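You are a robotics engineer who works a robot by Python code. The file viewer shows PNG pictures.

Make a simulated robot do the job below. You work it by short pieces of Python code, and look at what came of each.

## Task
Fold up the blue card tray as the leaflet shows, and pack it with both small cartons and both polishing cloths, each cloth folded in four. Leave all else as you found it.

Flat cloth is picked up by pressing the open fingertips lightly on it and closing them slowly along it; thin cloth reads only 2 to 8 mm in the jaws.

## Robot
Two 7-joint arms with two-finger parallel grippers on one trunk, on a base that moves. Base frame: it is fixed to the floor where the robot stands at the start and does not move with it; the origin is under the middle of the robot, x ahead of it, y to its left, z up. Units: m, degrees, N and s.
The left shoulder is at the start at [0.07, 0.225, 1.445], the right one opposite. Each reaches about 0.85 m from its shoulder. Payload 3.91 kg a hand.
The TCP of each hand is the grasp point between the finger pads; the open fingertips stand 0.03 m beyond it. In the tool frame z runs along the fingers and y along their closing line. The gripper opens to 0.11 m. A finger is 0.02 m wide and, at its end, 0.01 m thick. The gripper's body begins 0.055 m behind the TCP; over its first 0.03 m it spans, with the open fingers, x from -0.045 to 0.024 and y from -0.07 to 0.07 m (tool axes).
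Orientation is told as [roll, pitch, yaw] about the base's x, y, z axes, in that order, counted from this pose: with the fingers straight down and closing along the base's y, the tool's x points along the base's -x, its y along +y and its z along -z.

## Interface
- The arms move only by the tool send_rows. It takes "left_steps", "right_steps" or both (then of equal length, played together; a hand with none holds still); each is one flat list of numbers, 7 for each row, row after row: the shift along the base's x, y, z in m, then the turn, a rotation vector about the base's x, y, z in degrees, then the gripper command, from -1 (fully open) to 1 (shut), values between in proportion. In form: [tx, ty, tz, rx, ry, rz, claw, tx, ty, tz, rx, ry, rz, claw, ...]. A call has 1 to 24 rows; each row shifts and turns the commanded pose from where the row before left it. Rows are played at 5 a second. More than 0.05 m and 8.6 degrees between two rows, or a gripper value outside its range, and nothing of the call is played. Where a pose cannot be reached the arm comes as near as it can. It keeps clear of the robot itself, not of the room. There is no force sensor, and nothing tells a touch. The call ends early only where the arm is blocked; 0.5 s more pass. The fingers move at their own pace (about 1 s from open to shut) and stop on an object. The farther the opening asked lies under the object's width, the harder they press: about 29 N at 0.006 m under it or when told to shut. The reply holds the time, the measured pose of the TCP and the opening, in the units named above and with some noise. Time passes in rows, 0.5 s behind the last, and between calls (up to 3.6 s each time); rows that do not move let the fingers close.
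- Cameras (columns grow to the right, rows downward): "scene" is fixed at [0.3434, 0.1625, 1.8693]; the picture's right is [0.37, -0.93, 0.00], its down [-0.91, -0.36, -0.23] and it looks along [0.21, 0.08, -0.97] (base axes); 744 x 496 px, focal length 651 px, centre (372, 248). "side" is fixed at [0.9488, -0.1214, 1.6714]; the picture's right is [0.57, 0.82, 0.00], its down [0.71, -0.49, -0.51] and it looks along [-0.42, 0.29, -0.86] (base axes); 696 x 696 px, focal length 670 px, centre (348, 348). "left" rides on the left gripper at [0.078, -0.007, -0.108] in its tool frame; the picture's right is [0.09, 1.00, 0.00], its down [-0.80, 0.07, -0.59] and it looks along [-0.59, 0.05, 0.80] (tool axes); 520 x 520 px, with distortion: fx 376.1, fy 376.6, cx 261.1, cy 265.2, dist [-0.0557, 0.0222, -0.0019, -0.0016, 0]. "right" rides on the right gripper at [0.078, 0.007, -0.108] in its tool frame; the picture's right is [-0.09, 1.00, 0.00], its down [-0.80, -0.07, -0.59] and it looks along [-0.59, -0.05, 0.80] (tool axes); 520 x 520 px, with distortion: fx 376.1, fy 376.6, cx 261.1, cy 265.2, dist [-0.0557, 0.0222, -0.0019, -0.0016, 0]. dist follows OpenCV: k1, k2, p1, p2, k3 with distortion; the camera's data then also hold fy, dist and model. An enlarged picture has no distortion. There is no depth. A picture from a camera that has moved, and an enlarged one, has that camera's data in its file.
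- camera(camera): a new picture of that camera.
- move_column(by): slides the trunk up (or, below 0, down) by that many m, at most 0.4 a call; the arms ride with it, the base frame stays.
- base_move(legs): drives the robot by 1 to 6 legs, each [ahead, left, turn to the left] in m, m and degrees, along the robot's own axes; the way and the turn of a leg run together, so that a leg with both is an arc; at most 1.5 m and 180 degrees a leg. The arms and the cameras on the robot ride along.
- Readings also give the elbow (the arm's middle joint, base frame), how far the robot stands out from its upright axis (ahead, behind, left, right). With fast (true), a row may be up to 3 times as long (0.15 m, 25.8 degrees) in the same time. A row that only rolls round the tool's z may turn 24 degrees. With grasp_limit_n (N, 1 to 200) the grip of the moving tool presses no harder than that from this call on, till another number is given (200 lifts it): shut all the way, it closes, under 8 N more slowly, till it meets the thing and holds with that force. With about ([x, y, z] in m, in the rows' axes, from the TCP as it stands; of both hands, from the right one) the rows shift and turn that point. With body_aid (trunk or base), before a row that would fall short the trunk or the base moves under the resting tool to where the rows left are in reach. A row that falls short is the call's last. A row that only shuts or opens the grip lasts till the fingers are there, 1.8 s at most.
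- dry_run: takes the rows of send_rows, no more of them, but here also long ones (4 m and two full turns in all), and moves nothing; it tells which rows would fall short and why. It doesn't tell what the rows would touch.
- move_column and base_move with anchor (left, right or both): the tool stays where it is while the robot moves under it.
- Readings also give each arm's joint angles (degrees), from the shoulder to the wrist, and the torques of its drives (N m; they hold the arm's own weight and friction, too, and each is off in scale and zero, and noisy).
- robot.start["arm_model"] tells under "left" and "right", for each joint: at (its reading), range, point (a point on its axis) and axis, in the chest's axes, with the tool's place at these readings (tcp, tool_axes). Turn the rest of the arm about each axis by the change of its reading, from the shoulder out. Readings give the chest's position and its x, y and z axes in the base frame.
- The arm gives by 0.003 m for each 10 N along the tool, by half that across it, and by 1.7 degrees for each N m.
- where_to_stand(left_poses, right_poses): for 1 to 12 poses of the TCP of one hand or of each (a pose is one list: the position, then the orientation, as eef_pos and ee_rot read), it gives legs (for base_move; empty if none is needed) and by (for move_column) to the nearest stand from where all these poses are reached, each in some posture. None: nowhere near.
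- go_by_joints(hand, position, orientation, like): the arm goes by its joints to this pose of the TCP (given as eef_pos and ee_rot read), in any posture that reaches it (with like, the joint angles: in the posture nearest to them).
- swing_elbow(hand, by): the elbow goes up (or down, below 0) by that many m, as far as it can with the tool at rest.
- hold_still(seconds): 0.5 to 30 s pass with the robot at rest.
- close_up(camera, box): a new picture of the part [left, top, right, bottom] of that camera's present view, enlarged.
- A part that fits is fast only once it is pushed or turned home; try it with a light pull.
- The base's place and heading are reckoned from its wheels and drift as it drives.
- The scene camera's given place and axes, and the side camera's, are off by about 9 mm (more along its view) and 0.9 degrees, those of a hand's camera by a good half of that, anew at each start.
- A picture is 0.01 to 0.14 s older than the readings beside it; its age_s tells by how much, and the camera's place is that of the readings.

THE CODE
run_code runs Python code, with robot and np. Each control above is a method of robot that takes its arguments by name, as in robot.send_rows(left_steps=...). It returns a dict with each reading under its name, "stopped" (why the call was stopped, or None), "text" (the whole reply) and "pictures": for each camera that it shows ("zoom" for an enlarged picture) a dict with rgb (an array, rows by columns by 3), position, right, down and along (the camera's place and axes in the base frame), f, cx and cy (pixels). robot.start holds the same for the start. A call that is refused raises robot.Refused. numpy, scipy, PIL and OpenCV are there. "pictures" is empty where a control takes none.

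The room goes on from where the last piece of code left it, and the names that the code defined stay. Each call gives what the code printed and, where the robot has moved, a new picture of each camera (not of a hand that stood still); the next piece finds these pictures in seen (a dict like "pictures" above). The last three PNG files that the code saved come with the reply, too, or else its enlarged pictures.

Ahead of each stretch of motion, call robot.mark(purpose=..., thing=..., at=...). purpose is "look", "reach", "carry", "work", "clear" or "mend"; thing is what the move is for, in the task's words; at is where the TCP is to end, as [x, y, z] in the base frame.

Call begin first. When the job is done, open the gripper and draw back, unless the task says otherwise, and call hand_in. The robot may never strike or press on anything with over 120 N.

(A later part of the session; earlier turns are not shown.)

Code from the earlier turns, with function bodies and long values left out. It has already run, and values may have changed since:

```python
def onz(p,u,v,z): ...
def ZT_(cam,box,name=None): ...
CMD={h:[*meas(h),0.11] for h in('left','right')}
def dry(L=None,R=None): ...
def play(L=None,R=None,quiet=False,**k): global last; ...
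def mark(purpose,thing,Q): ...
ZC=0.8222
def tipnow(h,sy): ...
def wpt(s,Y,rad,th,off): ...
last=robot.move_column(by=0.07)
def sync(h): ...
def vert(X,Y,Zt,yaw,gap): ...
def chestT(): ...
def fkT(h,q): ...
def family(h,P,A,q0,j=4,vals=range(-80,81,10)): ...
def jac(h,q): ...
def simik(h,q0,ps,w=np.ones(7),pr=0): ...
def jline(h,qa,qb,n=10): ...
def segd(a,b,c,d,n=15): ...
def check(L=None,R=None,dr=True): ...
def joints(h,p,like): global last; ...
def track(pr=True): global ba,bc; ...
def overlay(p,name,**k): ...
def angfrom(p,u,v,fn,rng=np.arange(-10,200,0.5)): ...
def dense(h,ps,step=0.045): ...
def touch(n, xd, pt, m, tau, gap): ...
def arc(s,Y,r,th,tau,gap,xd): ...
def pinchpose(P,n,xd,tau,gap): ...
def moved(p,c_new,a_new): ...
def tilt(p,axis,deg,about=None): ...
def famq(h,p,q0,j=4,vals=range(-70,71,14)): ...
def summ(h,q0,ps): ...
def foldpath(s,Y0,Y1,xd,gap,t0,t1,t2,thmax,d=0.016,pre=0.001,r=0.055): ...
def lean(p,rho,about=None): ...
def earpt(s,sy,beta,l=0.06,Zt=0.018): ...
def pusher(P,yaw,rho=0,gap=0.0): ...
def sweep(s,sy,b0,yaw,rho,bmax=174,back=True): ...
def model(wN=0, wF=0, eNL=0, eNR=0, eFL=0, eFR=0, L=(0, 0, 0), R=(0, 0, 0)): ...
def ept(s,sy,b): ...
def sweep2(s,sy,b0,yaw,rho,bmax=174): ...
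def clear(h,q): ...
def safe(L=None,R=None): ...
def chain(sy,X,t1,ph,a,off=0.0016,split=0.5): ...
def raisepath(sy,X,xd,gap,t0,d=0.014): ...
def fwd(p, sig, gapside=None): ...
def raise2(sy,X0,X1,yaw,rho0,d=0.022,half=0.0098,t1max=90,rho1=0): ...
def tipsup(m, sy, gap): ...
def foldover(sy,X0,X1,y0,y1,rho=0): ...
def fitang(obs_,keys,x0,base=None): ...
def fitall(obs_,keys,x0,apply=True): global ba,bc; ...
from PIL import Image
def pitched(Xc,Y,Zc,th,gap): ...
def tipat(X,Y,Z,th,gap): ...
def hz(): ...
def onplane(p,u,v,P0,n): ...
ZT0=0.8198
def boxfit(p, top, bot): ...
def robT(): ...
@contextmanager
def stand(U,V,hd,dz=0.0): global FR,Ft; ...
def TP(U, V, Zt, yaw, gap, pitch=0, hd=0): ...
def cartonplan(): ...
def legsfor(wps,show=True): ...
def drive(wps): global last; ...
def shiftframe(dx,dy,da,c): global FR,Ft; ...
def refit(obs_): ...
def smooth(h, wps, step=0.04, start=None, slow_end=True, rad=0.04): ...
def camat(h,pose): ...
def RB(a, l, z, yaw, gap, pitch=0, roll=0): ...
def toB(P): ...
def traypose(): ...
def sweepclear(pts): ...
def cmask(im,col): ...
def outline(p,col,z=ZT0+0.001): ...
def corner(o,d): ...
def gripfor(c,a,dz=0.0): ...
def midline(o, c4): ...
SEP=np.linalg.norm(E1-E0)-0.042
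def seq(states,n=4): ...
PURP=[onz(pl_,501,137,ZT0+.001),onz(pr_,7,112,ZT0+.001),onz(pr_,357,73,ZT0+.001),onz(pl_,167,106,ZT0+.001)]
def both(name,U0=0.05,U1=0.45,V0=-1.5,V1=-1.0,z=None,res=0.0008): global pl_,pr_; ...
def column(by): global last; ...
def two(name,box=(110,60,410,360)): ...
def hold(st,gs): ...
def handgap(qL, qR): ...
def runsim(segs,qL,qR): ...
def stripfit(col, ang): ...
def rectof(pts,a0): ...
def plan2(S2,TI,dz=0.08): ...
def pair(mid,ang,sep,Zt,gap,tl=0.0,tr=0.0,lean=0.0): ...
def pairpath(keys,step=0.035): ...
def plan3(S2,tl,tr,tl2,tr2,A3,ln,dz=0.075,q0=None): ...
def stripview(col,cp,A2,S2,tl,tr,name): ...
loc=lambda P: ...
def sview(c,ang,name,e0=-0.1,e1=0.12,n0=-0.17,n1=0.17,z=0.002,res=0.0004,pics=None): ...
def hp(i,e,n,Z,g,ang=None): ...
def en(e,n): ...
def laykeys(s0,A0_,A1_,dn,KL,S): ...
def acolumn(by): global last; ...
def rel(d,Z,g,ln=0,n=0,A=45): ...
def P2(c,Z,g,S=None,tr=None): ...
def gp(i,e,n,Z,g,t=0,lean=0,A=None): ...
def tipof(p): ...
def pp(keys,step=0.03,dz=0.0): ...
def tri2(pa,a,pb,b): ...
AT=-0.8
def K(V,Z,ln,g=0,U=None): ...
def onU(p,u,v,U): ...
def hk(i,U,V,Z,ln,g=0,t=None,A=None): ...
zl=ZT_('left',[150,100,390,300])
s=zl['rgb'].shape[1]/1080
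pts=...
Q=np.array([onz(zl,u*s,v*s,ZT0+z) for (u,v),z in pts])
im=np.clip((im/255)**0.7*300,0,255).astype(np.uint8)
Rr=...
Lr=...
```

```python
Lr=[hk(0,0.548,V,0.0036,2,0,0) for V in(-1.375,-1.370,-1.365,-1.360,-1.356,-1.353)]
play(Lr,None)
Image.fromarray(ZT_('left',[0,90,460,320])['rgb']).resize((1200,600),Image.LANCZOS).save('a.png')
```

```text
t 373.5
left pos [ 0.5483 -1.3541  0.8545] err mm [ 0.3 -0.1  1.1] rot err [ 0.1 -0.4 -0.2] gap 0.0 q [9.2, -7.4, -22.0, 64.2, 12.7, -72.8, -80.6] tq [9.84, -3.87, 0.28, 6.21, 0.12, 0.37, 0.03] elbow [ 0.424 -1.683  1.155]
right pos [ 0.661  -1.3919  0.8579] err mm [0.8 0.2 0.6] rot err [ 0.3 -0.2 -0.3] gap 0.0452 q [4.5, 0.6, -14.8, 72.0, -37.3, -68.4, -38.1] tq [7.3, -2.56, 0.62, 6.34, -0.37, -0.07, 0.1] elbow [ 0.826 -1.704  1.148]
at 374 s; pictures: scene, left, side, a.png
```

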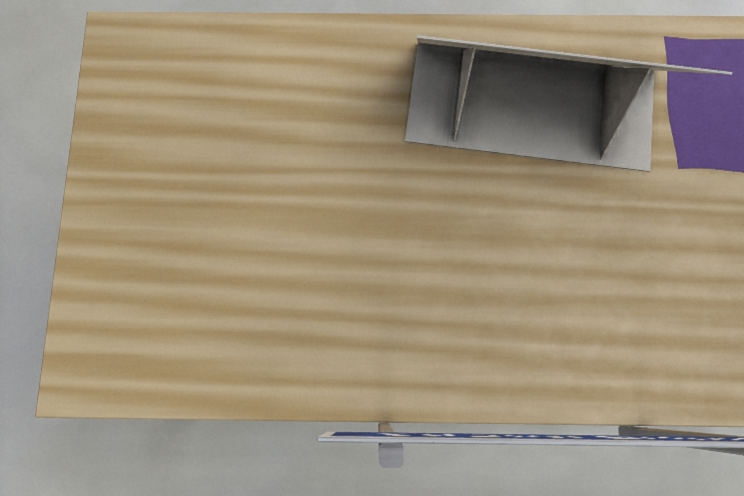

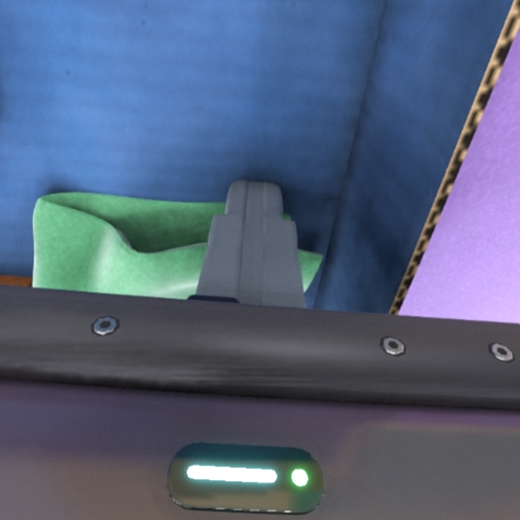

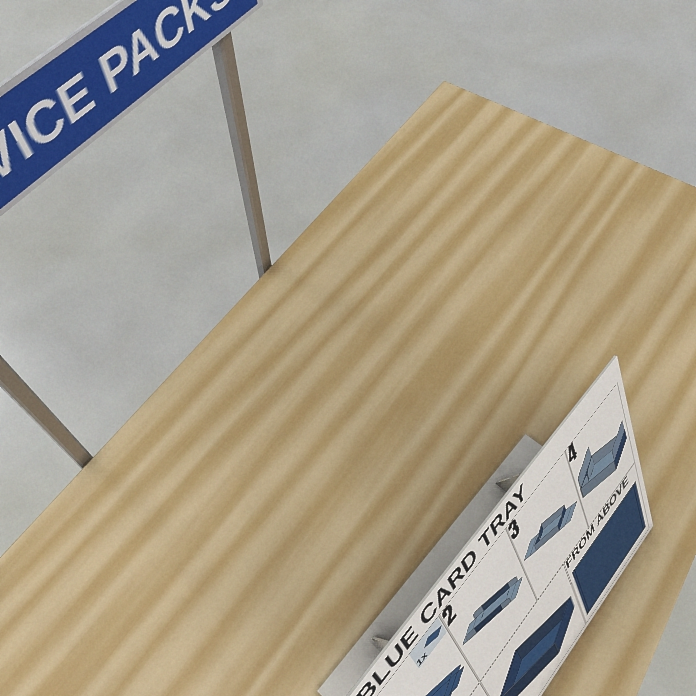

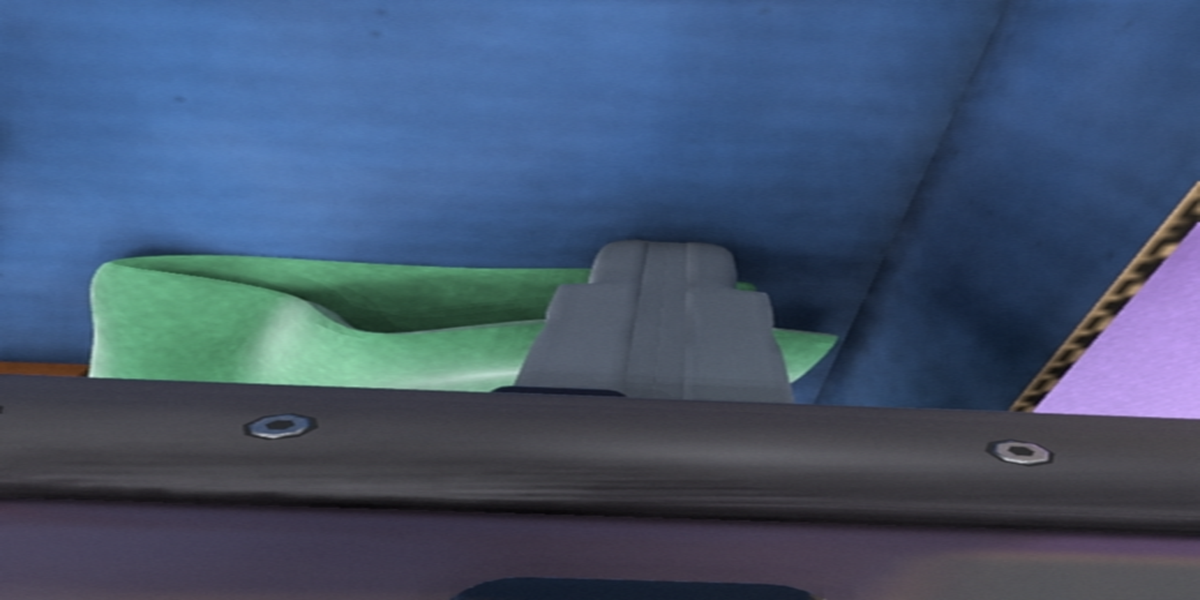

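```python
Lr=[hk(0,U,V,Z,ln,g,0) for U,V,Z,ln,g in[(0.547,-1.354,0.009,2,0),(0.545,-1.358,0.022,2,0),(0.547,-1.366,0.036,1,0.015),(0.553,-1.374,0.046,0,0.035),(0.56,-1.378,0.05,0,0.044)]]
runsim([('x',(Lr,[CMD['right']]*5))],last['left_joint angles'],last['right_joint angles']);safe(Lr,None);play(Lr,None)
both('a.png',0.41,0.72,-1.53,-1.29,z=ZC+0.005,res=0.0005)
```

```text
x gap 0.024 cam [np.int64(0), np.int64(0)]
  L q0 [  9  -7 -22  64  13 -73 -81] end [  6  -5 -27  76  16 -83 -80] J2 -7..-5 J6 -83..-74 J5 13..16 margin 16 clear 0.28 step 4
  R q0 [  4   1 -15  72 -37 -68 -38] end [  5   0 -15  71 -37 -68 -38] J2 0..0 J6 -68..-68 J5 -37..-37 margin 23 clear 0.37 step 1
left n 5 clear 0.283 table 0.169 end q [  6.  -5. -27.  76.  16. -83. -80.] elbow [ 0.42 -1.7   1.15] margin [ 72.  16. 120.  63.  68.  32.  91.] maxstep 4.0 cam []
t 374.8
left pos [ 0.5594 -1.3781  0.8997] err mm [-0.6 -0.1 -0.1] rot err [-0.  -0.4 -0.1] gap 0.0443 q [5.2, -5.0, -26.9, 76.9, 15.1, -83.3, -79.0] tq [9.59, -5.27, -0.23, 7.03, 0.04, -0.05, 0.06] elbow [ 0.413 -1.704  1.15 ]
right pos [ 0.6611 -1.3918  0.8578] err mm [0.8 0.3 0.5] rot err [ 0.3 -0.2 -0.3] gap 0.0452 q [4.5, 0.6, -14.8, 72.2, -37.3, -68.5, -38.1] tq [7.99, -2.86, 0.58, 6.25, -0.32, 0.05, 0.1] elbow [ 0.826 -1.704  1.148]
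at 375 s; pictures: scene, left, side, a.png
```

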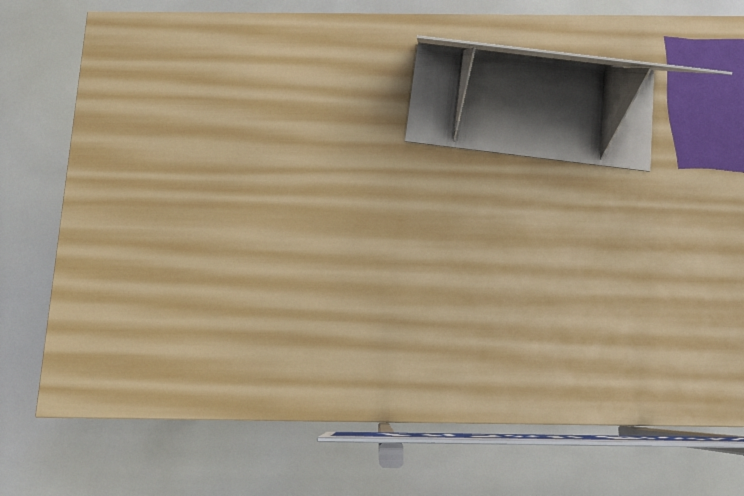

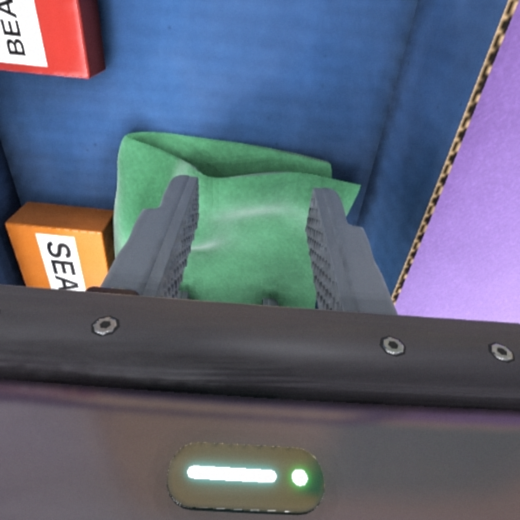

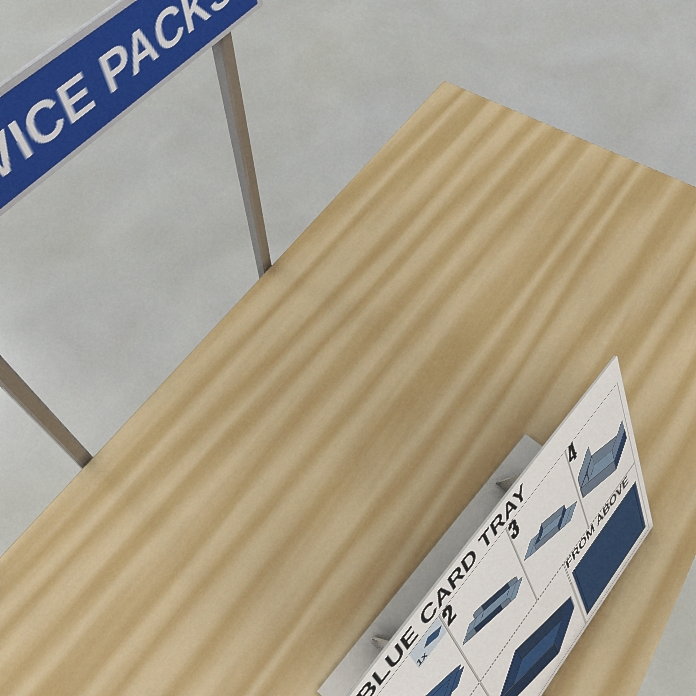

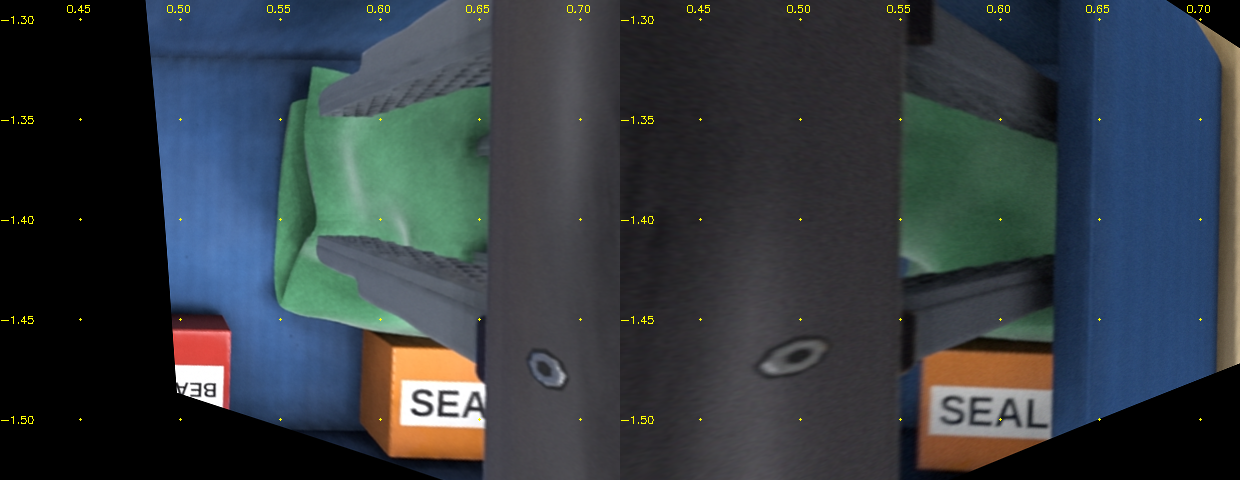

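```python
Lr=[hk(0,U,V,Z,0,0.044,0) for U,V,Z in[(0.566,-1.38,0.04),(0.57,-1.381,0.026),(0.571,-1.381,0.014),(0.570,-1.381,0.0085),(0.568,-1.381,0.0068),(0.564,-1.381,0.0066),(0.562,-1.381,0.0068)]]
Rr=[CMD['right']]*len(Lr)
Lr+=[hk(0,U,V,Z,ln,0.044,t) for U,V,Z,ln,t in[(0.561,-1.381,0.014,0,0),(0.559,-1.381,0.032,1,0),(0.555,-1.382,0.058,3,1),(0.55,-1.383,0.082,5,2),(0.545,-1.383,0.10,7,2)]]
Rr+=[hk(1,U,V,Z,ln,0.044,t) for U,V,Z,ln,t in[(0.654,-1.392,0.015,0,12),(0.654,-1.391,0.033,1,12),(0.655,-1.389,0.058,3,12),(0.657,-1.386,0.082,5,11),(0.659,-1.383,0.10,7,10)]]
runsim([('x',(Lr,Rr))],last['left_joint angles'],last['right_joint angles']);print(min(handgap(a,b) for a,b in zip(simik('left',last['left_joint angles'],Lr),simik('right',last['right_joint angles'],Rr))));safe(Lr,Rr)
mark('work','green polishing cloth',Lr[6][0]);play(Lr[:7],None,quiet=True);mark('clear','green polishing cloth',Lr[-1][0]);play(Lr[7:],Rr[7:])
both('a.png',0.41,0.72,-1.53,-1.29,z=ZC+0.005,res=0.0005)
```

```text
x gap 0.006 cam [np.int64(0), np.int64(0)]
  L q0 [  5  -5 -27  77  15 -83 -79] end [ -1   0 -28  93  16 -85 -79] J2 -8..0 J6 -85..-76 J5 14..16 margin 15 clear 0.30 step 8
  R q0 [  4   1 -15  72 -37 -68 -38] end [ -1  -1 -12  92 -43 -80 -34] J2 -1..0 J6 -80..-68 J5 -43..-37 margin 22 clear 0.36 step 6
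0.005586493455852631
left n 12 clear 0.305 table 0.166 end q [ -1.   0. -28.  93.  16. -85. -79.] elbow [ 0.39 -1.74  1.15] margin [ 65.  15. 119.  51.  68.  30.  92.] maxstep 8.0 cam []
right n 12 clear 0.364 table 0.163 end q [ -1.  -1. -12.  92. -43. -80. -34.] elbow [ 0.82 -1.73  1.14] margin [ 65.  22. 132.  52.  41.  35. 134.] maxstep 6.0 cam []
t 378.1
left pos [ 0.5434 -1.3874  0.949 ] err mm [-0.5 -0.8 -0.6] rot err [-0.  -0.4 -0.1] gap 0.0443 q [-1.5, 0.5, -28.0, 93.8, 14.3, -84.6, -77.6] tq [8.42, -4.29, 0.5, 7.36, -0.09, 0.14, 0.01] elbow [ 0.385 -1.739  1.145]
right pos [ 0.6647 -1.387   0.9487] err mm [ 0.5 -0.3 -0.4] rot err [ 0.2 -0.3 -0.2] gap 0.0443 q [-1.2, -0.3, -12.6, 92.9, -43.2, -79.6, -33.5] tq [8.01, -3.47, 0.36, 7.02, -0.1, 0.23, 0.07] elbow [ 0.822 -1.734  1.145]
at 378 s; pictures: scene, right, left, side, a.png
```

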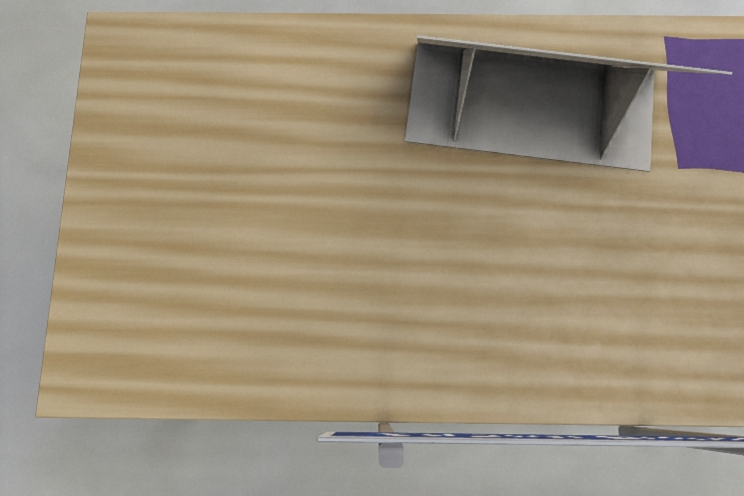

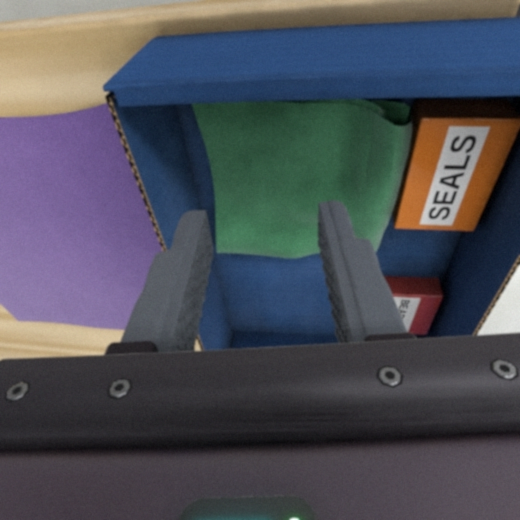

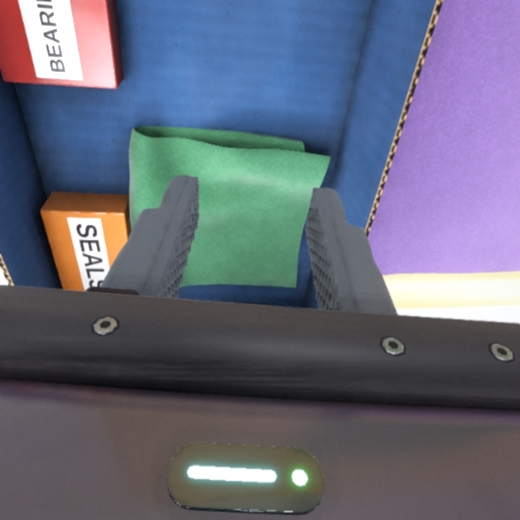

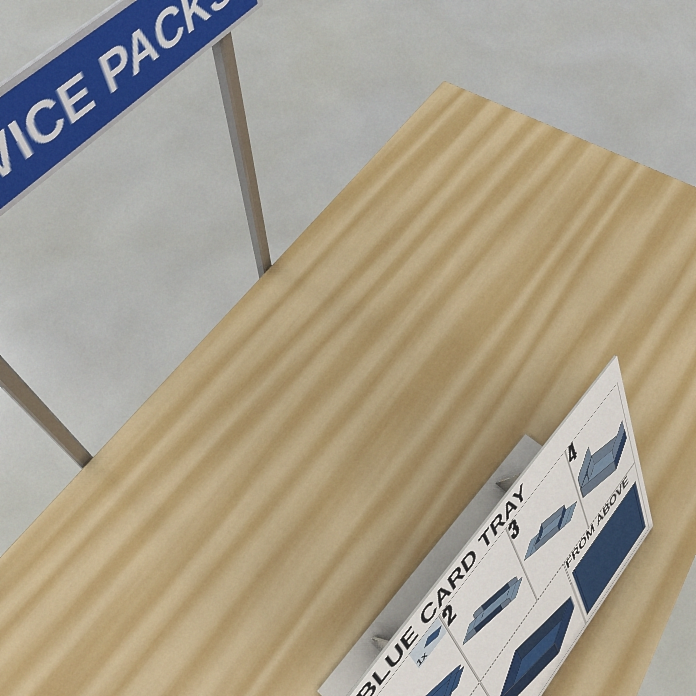

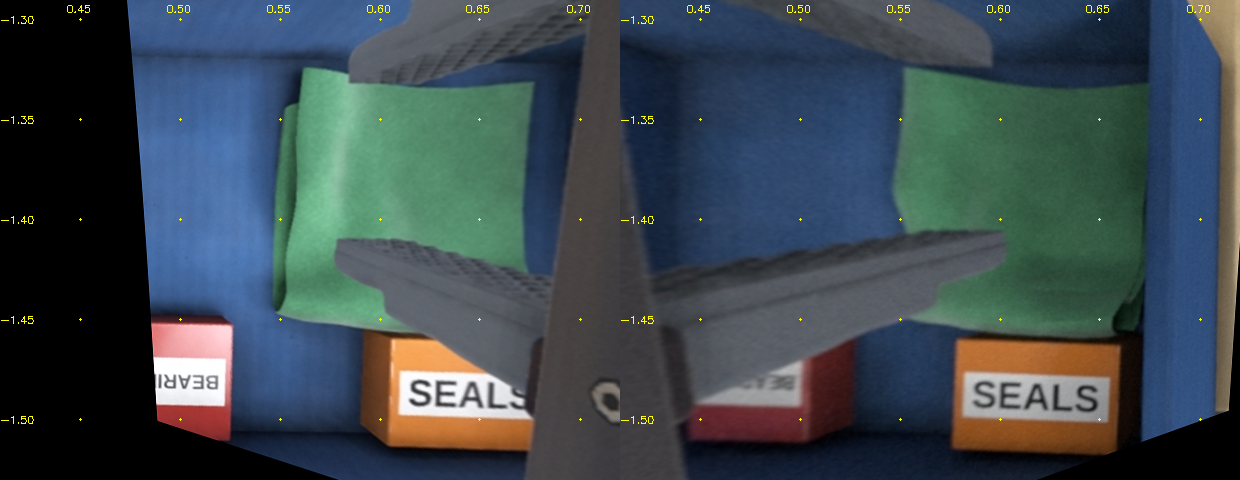

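```python
print(PURP,SEP)
tL,tR=tipof(CMD['left']),tipof(CMD['right']);mc=(tL+tR)/2
u0,v0,h0=robT();goal=(0.556,-1.797,90.0)
sh_=np.array([goal[0]-u0,goal[1]-v0,0])
cp=np.array([0.556,-1.177,0])
k0=(mc,AT,np.hypot(*(tR-tL)[:2]),mc[2]-ZT0,0.044,2,10,7)
ap=pairpath([k0,(mc*0.5+(cp-sh_)*0.5,0,0.19,0.17,0.044,1,3,6),(cp-sh_,0.4,0.21,0.215,0.044,0,0,0)],0.04)
q1,q2=runsim([('ap',ap)],last['left_joint angles'],last['right_joint angles'])
dn=pairpath([(cp-sh_,0.4,0.21,0.215,0.044),(cp-sh_,0.4,0.21,0.187,0.044)],0.02)
runsim([('dn',dn)],q1,q2);dry(ap[0]+dn[0],ap[1]+dn[1])
```

```text
[array([ 0.423 , -1.0447,  0.8208]), array([ 0.6758, -1.0459,  0.8208]), array([ 0.6784, -1.2938,  0.8208]), array([ 0.4252, -1.292 ,  0.8208])] 0.20974790468345259
ap gap 0.054 cam [np.int64(0), np.int64(0)]
  L q0 [ -2   0 -28  94  14 -85 -78] end [ 38  -8 -12  59   9 -98 -85] J2 -8..-0 J6 -98..-87 J5 9..14 margin 15 clear 0.12 step 8
  R q0 [ -1   0 -13  93 -43 -80 -34] end [ 42  -7  -1  54 -39 -98 -46] J2 -8..-3 J6 -98..-83 J5 -46..-39 margin 15 clear 0.23 step 8
dn gap 0.086 cam [np.int64(0), np.int64(0)]
  L q0 [ 38  -8 -12  59   9 -98 -85] end [ 38  -8 -11  55   8 -94 -85] J2 -8..-8 J6 -97..-94 J5 8..9 margin 15 clear 0.11 step 2
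  R q0 [ 42  -7  -1  54 -39 -98 -46] end [ 42  -6  -4  50 -38 -92 -45] J2 -7..-6 J6 -96..-92 J5 -39..-38 margin 16 clear 0.23 step 2
every row is in reach
at 378 s; pictures: scene, side
```

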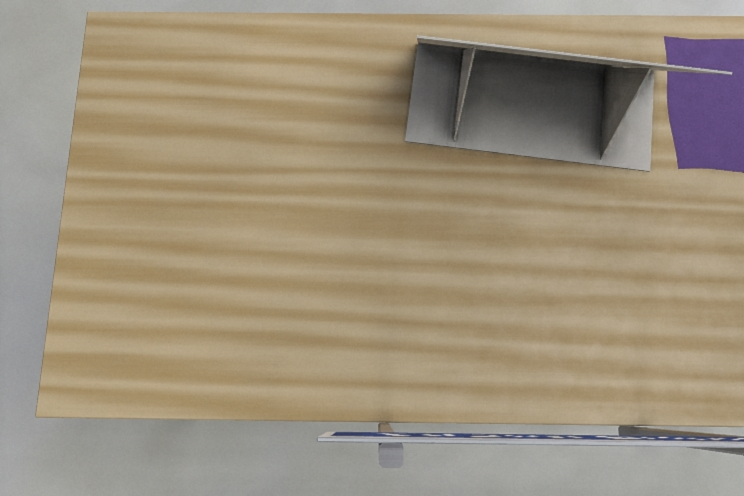

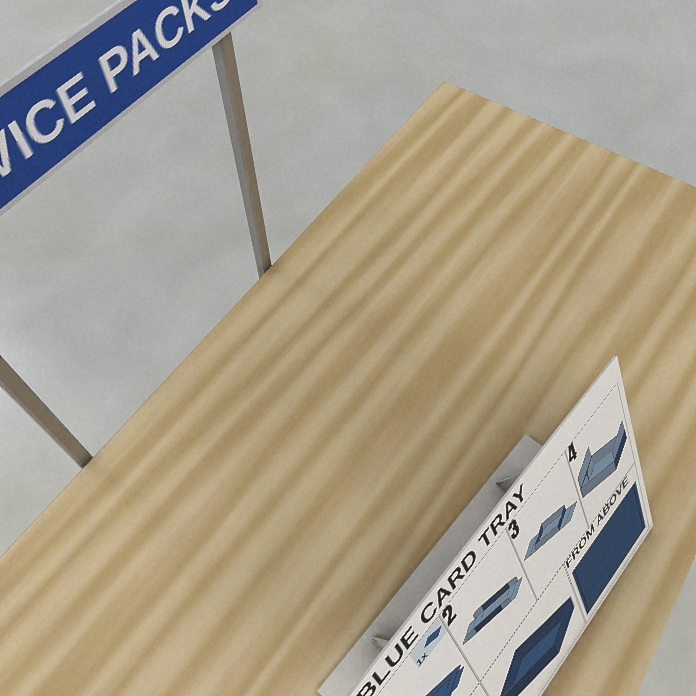

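```python
for Zh in(0.23,0.2):
    ap=pairpath([k0,(mc*0.5+cp*0.5,0,0.19,0.17,0.044,1,3,6),(cp,0.0,0.21,Zh,0.044,0,0,0)],0.04)
    q1,q2=runsim([('ap',ap)],last['left_joint angles'],last['right_joint angles'])
    dn=pairpath([(cp,0,0.21,Zh,0.044),(cp,0,0.21,Zh-0.035,0.044)],0.02)
    runsim([('dn',dn)],q1,q2);dry(ap[0]+dn[0],ap[1]+dn[1])
```

```text
ap gap 0.043 cam [np.int64(0), np.int64(0)]
  L q0 [ -2   0 -28  94  14 -85 -78] end [ 42  -5  -7  56   7 -98 -88] J2 -5..-0 J6 -99..-87 J5 7..13 margin 16 clear 0.10 step 7
  R q0 [ -1   0 -13  93 -43 -80 -34] end [ 50 -10  -6  42 -34 -94 -44] J2 -10..-2 J6 -96..-82 J5 -44..-34 margin 13 clear 0.19 step 9
dn gap 0.086 cam [np.int64(0), np.int64(0)]
  L q0 [ 42  -5  -7  56   7 -98 -88] end [ 42  -5  -6  51   6 -93 -88] J2 -5..-5 J6 -97..-93 J5 6..7 margin 18 clear 0.09 step 2
  R q0 [ 50 -10  -6  42 -34 -94 -44] end [ 50  -9 -10  36 -31 -87 -45] J2 -10..-9 J6 -92..-87 J5 -33..-31 margin 13 clear 0.18 step 2
every row is in reach
ap gap 0.042 cam [np.int64(0), np.int64(0)]
  L q0 [ -2   0 -28  94  14 -85 -78] end [ 42  -5  -6  51   6 -94 -88] J2 -5..-0 J6 -96..-86 J5 6..13 margin 18 clear 0.09 step 9
  R q0 [ -1   0 -13  93 -43 -80 -34] end [ 50  -9  -9  37 -32 -88 -45] J2 -9..-2 J6 -94..-82 J5 -44..-32 margin 14 clear 0.18 step 11
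dn gap 0.086 cam [np.int64(0), np.int64(0)]
  L q0 [ 42  -5  -6  51   6 -94 -88] end [ 42  -6  -6  45   6 -88 -88] J2 -6..-5 J6 -93..-88 J5 6..6 margin 17 clear 0.09 step 2
  R q0 [ 50  -9  -9  37 -32 -88 -45] end [ 52  -9 -13  29 -28 -81 -47] J2 -9..-9 J6 -87..-81 J5 -31..-28 margin 14 clear 0.18 step 2
every row is in reach
at 378 s; pictures: scene, side
```

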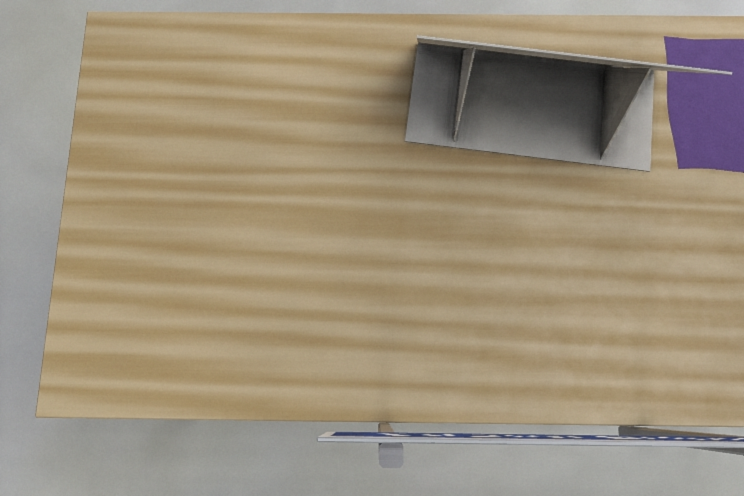

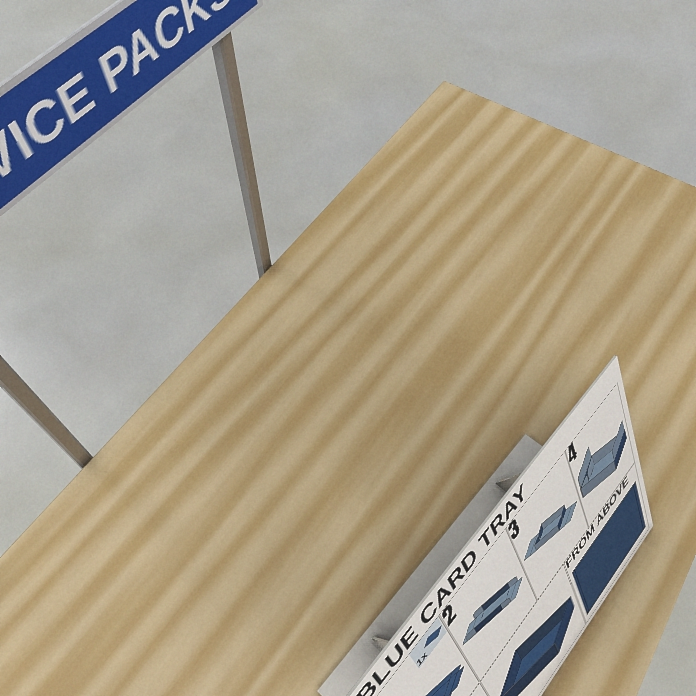

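```python
ap=pairpath([k0,(mc*0.5+cp*0.5,0,0.19,0.17,0.044,1,3,6),(cp,0.0,0.21,0.215,0.044,0,0,0)],0.035)
safe(*ap);mark('reach','purple polishing cloth',[cp[0]+0.105,cp[1],ZT0+0.03]);play(*ap)
both('a.png',0.38,0.73,-1.33,-1.0,res=0.0005)
```

```text
left n 10 clear 0.094 table 0.263 end q [ 42.  -5.  -7.  54.   7. -96. -88.] elbow [ 0.41 -1.53  1.24] margin [ 67.  18. 121.  52.  70.  18.  84.] maxstep 7.0 cam []
right n 10 clear 0.186 table 0.260 end q [ 50. -10.  -8.  40. -33. -91. -45.] elbow [ 0.78 -1.51  1.27] margin [ 68.  13. 136.  38.  40.  20. 127.] maxstep 9.0 cam []
t 381.3
left pos [ 0.4504 -1.1772  1.0644] err mm [-0.6 -0.2 -0.4] rot err [ 0.1 -0.2 -0.2] gap 0.0443 q [40.3, -5.0, -6.5, 57.0, 4.2, -97.2, -86.4] tq [17.92, -1.59, 0.36, 7.66, 0.03, 0.0, 0.04] elbow [ 0.406 -1.541  1.23 ]
right pos [ 0.6625 -1.1761  1.0639] err mm [ 1.5  0.9 -0.9] rot err [ 0.1  0.1 -0.1] gap 0.0443 q [47.9, -9.5, -6.6, 43.8, -34.3, -92.5, -43.8] tq [18.8, -3.44, 0.62, 7.31, -0.17, -0.08, 0.14] elbow [ 0.776 -1.514  1.262]
at 381 s; pictures: scene, right, left, side, a.png
```

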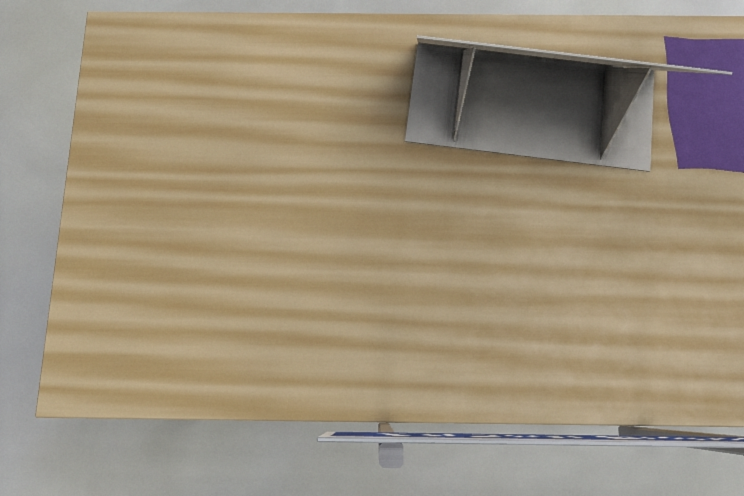

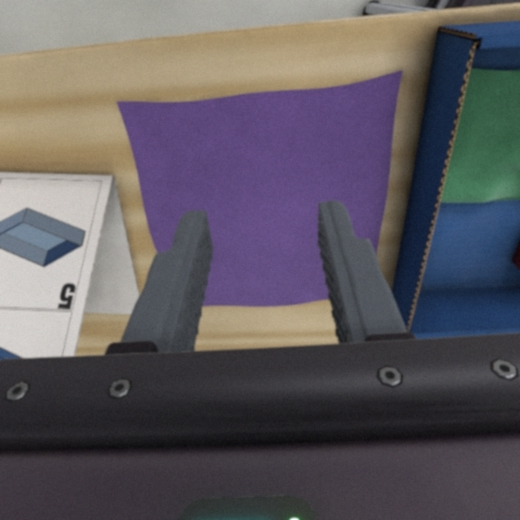

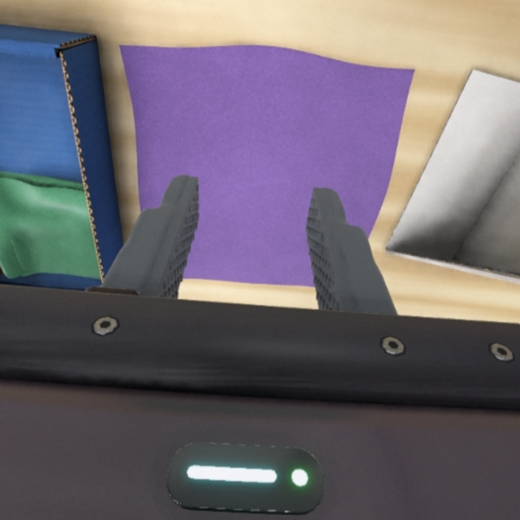

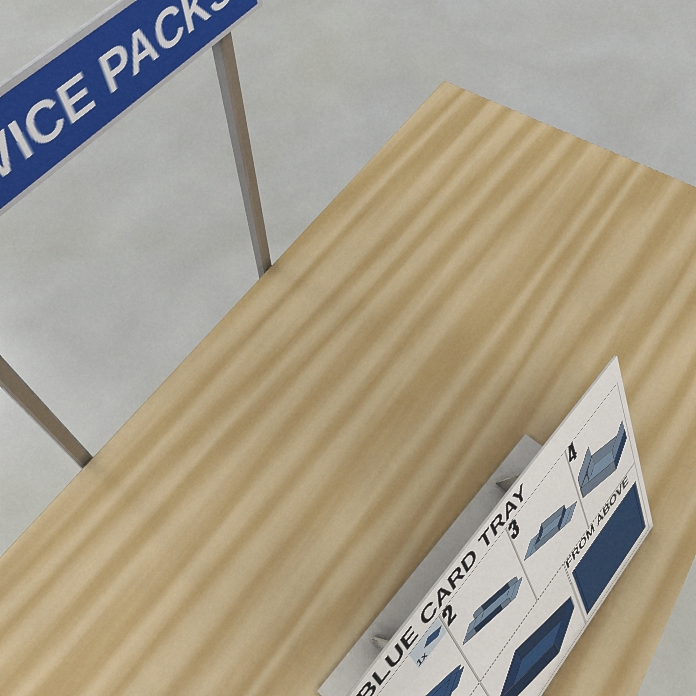

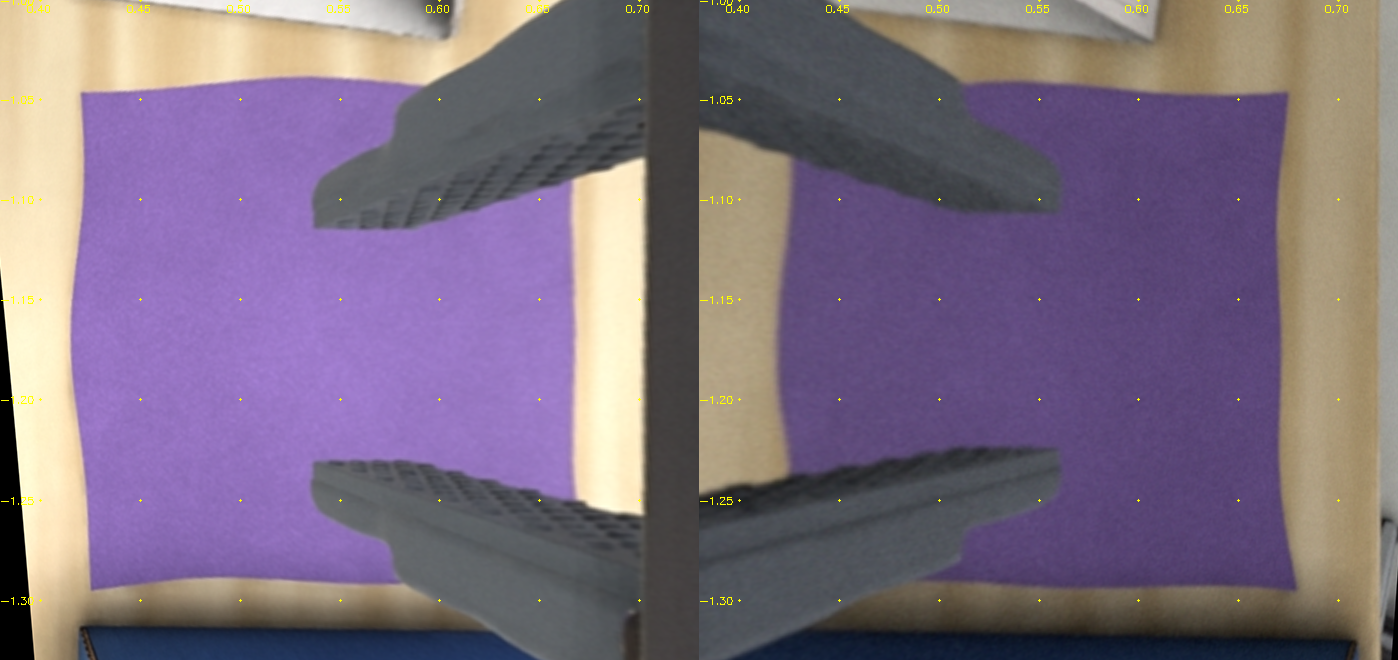

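```python
column(-0.175)
sync('left');sync('right')
both('a.png',0.38,0.73,-1.33,-1.0,res=0.0005)
```

```text
stopped None chest [1.4219, -0.7242, 1.2706]
left pos [ 0.4506 -1.1775  0.8898] err mm [-0.6 -0.2 -0.4] rot err [ 0.1 -0.2 -0.2] gap 0.0443 q [40.7, -5.2, -7.6, 56.3, 9.6, -97.0, -90.8] tq [18.56, -2.11, 0.62, 7.46, -0.02, 0.1, -0.01] elbow [ 0.407 -1.54   1.057]
right pos [ 0.6618 -1.1768  0.889 ] err mm [ 1.5  0.9 -0.9] rot err [-0.   0.1  0. ] gap 0.0443 q [47.8, -9.6, -6.9, 43.9, -32.5, -92.4, -45.5] tq [19.34, -2.89, 0.3, 7.02, -0.07, 0.02, 0.08] elbow [ 0.774 -1.515  1.087]
at 384 s; pictures: scene, right, left, side, a.png
```

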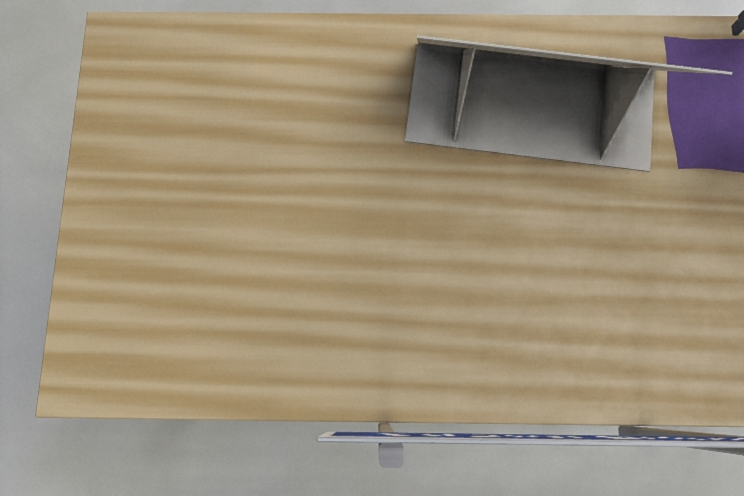

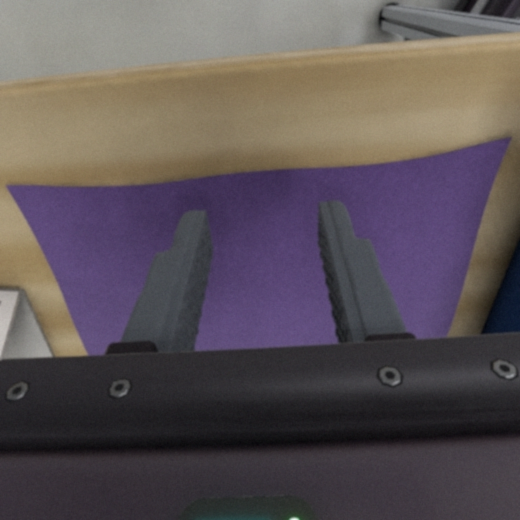

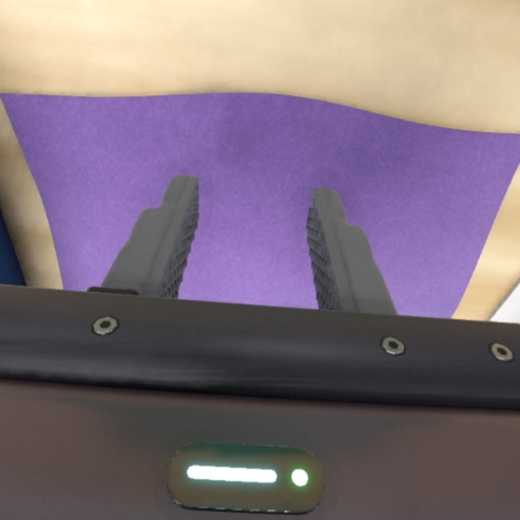

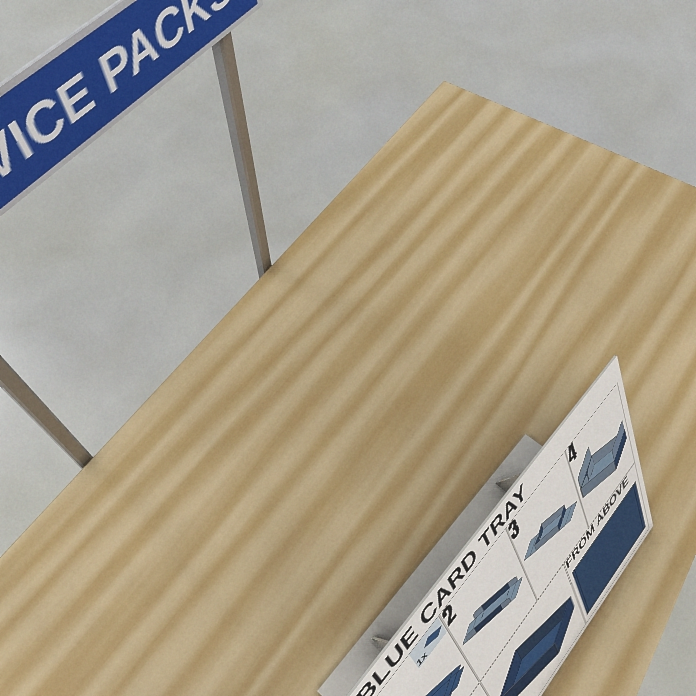

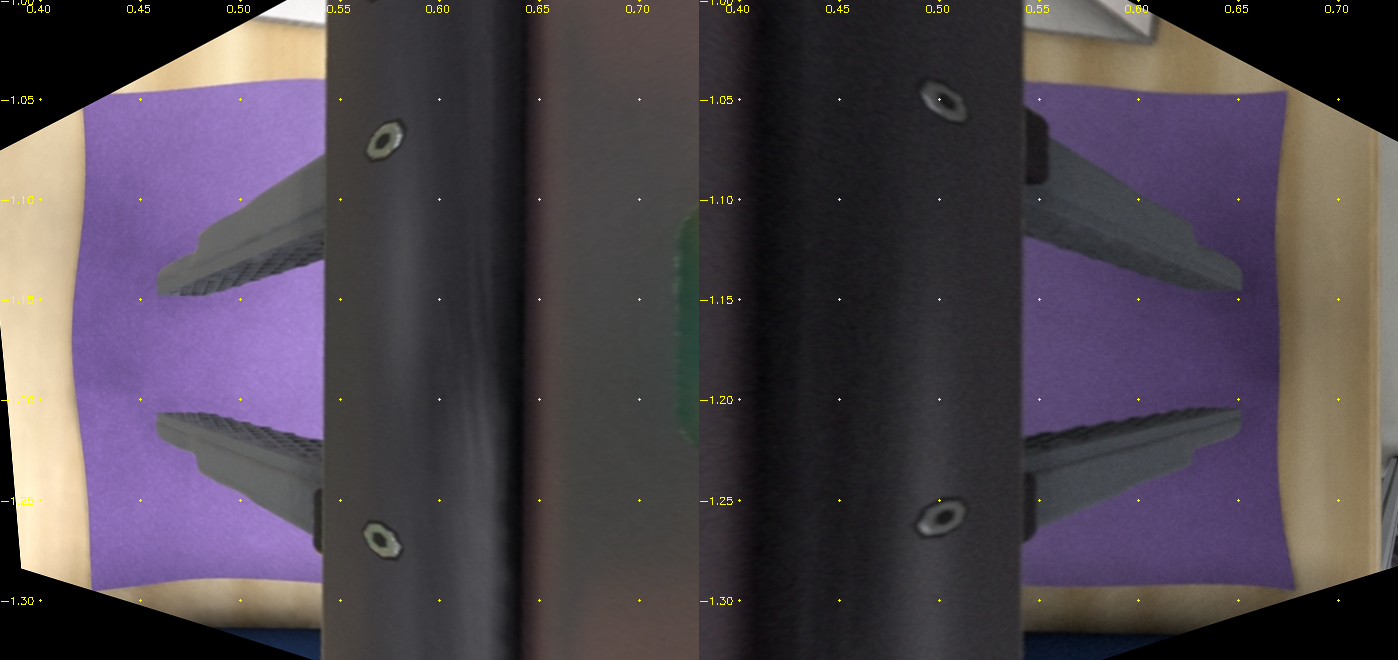

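```python
cp=np.array([0.5435,-1.172,0]);SP=0.213;AP=0.2
rows=[pair(cp*f+np.array([0.556,-1.177,0])*(1-f),AP,SP,Z,0.044) for f,Z in[(0.4,0.031),(0.85,0.019),(1,0.008),(1,0.002),(1,-0.001),(1,-0.001)]]
dn=([r[0] for r in rows],[r[1] for r in rows]);safe(*dn);play(*dn)
st=rows[-1];mark('work','purple polishing cloth',st[1][0])
play(*hold(st,[0.039,0.034,0.029,0.024,0.019,0.014,0.009,0.004,0,0]))
two('a.png')
```

```text
left n 6 clear 0.085 table 0.159 end q [ 43.  -5.  -5.  47.   8. -89. -92.] elbow [ 0.41 -1.53  1.06] margin [108.  18. 140.  45.  75.  20.  80.] maxstep 3.0 cam []
right n 6 clear 0.170 table 0.159 end q [ 53. -10. -12.  28. -26. -81. -49.] elbow [ 0.77 -1.5   1.11] margin [116.  13. 135.  26.  53.  26. 123.] maxstep 5.0 cam []
t 385.4
left pos [ 0.4367 -1.1714  0.8514] err mm [-0.3  1.   2.6] rot err [ 0.1 -0.2  0.1] gap 0.0442 q [42.1, -4.9, -5.1, 48.0, 8.0, -89.9, -90.9] tq [16.24, -1.27, 0.44, 5.84, -0.05, 0.09, 0.06] elbow [ 0.405 -1.534  1.062]
right pos [ 0.6499 -1.1702  0.8514] err mm [-0.1  1.5  2.6] rot err [ 0.1  0.1 -0.2] gap 0.0445 q [52.3, -9.9, -11.9, 30.6, -26.9, -82.2, -47.9] tq [17.74, -2.8, 0.9, 5.73, 0.01, 0.08, 0.05] elbow [ 0.772 -1.501  1.106]
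t 388.7
left pos [ 0.437  -1.1711  0.8514] err mm [-0.   1.3  2.6] rot err [ 0.  -0.2 -0.1] gap 0.002 q [42.3, -4.9, -5.1, 47.6, 7.8, -89.9, -91.0] tq [15.57, -1.14, 0.32, 5.93, 0.0, 0.0, 0.02] elbow [ 0.405 -1.533  1.063]
right pos [ 0.6497 -1.1698  0.8513] err mm [-0.3  1.8  2.5] rot err [ 0.1 -0.2  0. ] gap 0.002 q [52.8, -10.0, -12.2, 29.7, -26.7, -82.0, -48.2] tq [16.35, -2.53, 0.77, 5.41, -0.1, 0.05, 0.11] elbow [ 0.771 -1.5    1.108]
at 389 s; pictures: scene, right, left, side, a.png
```

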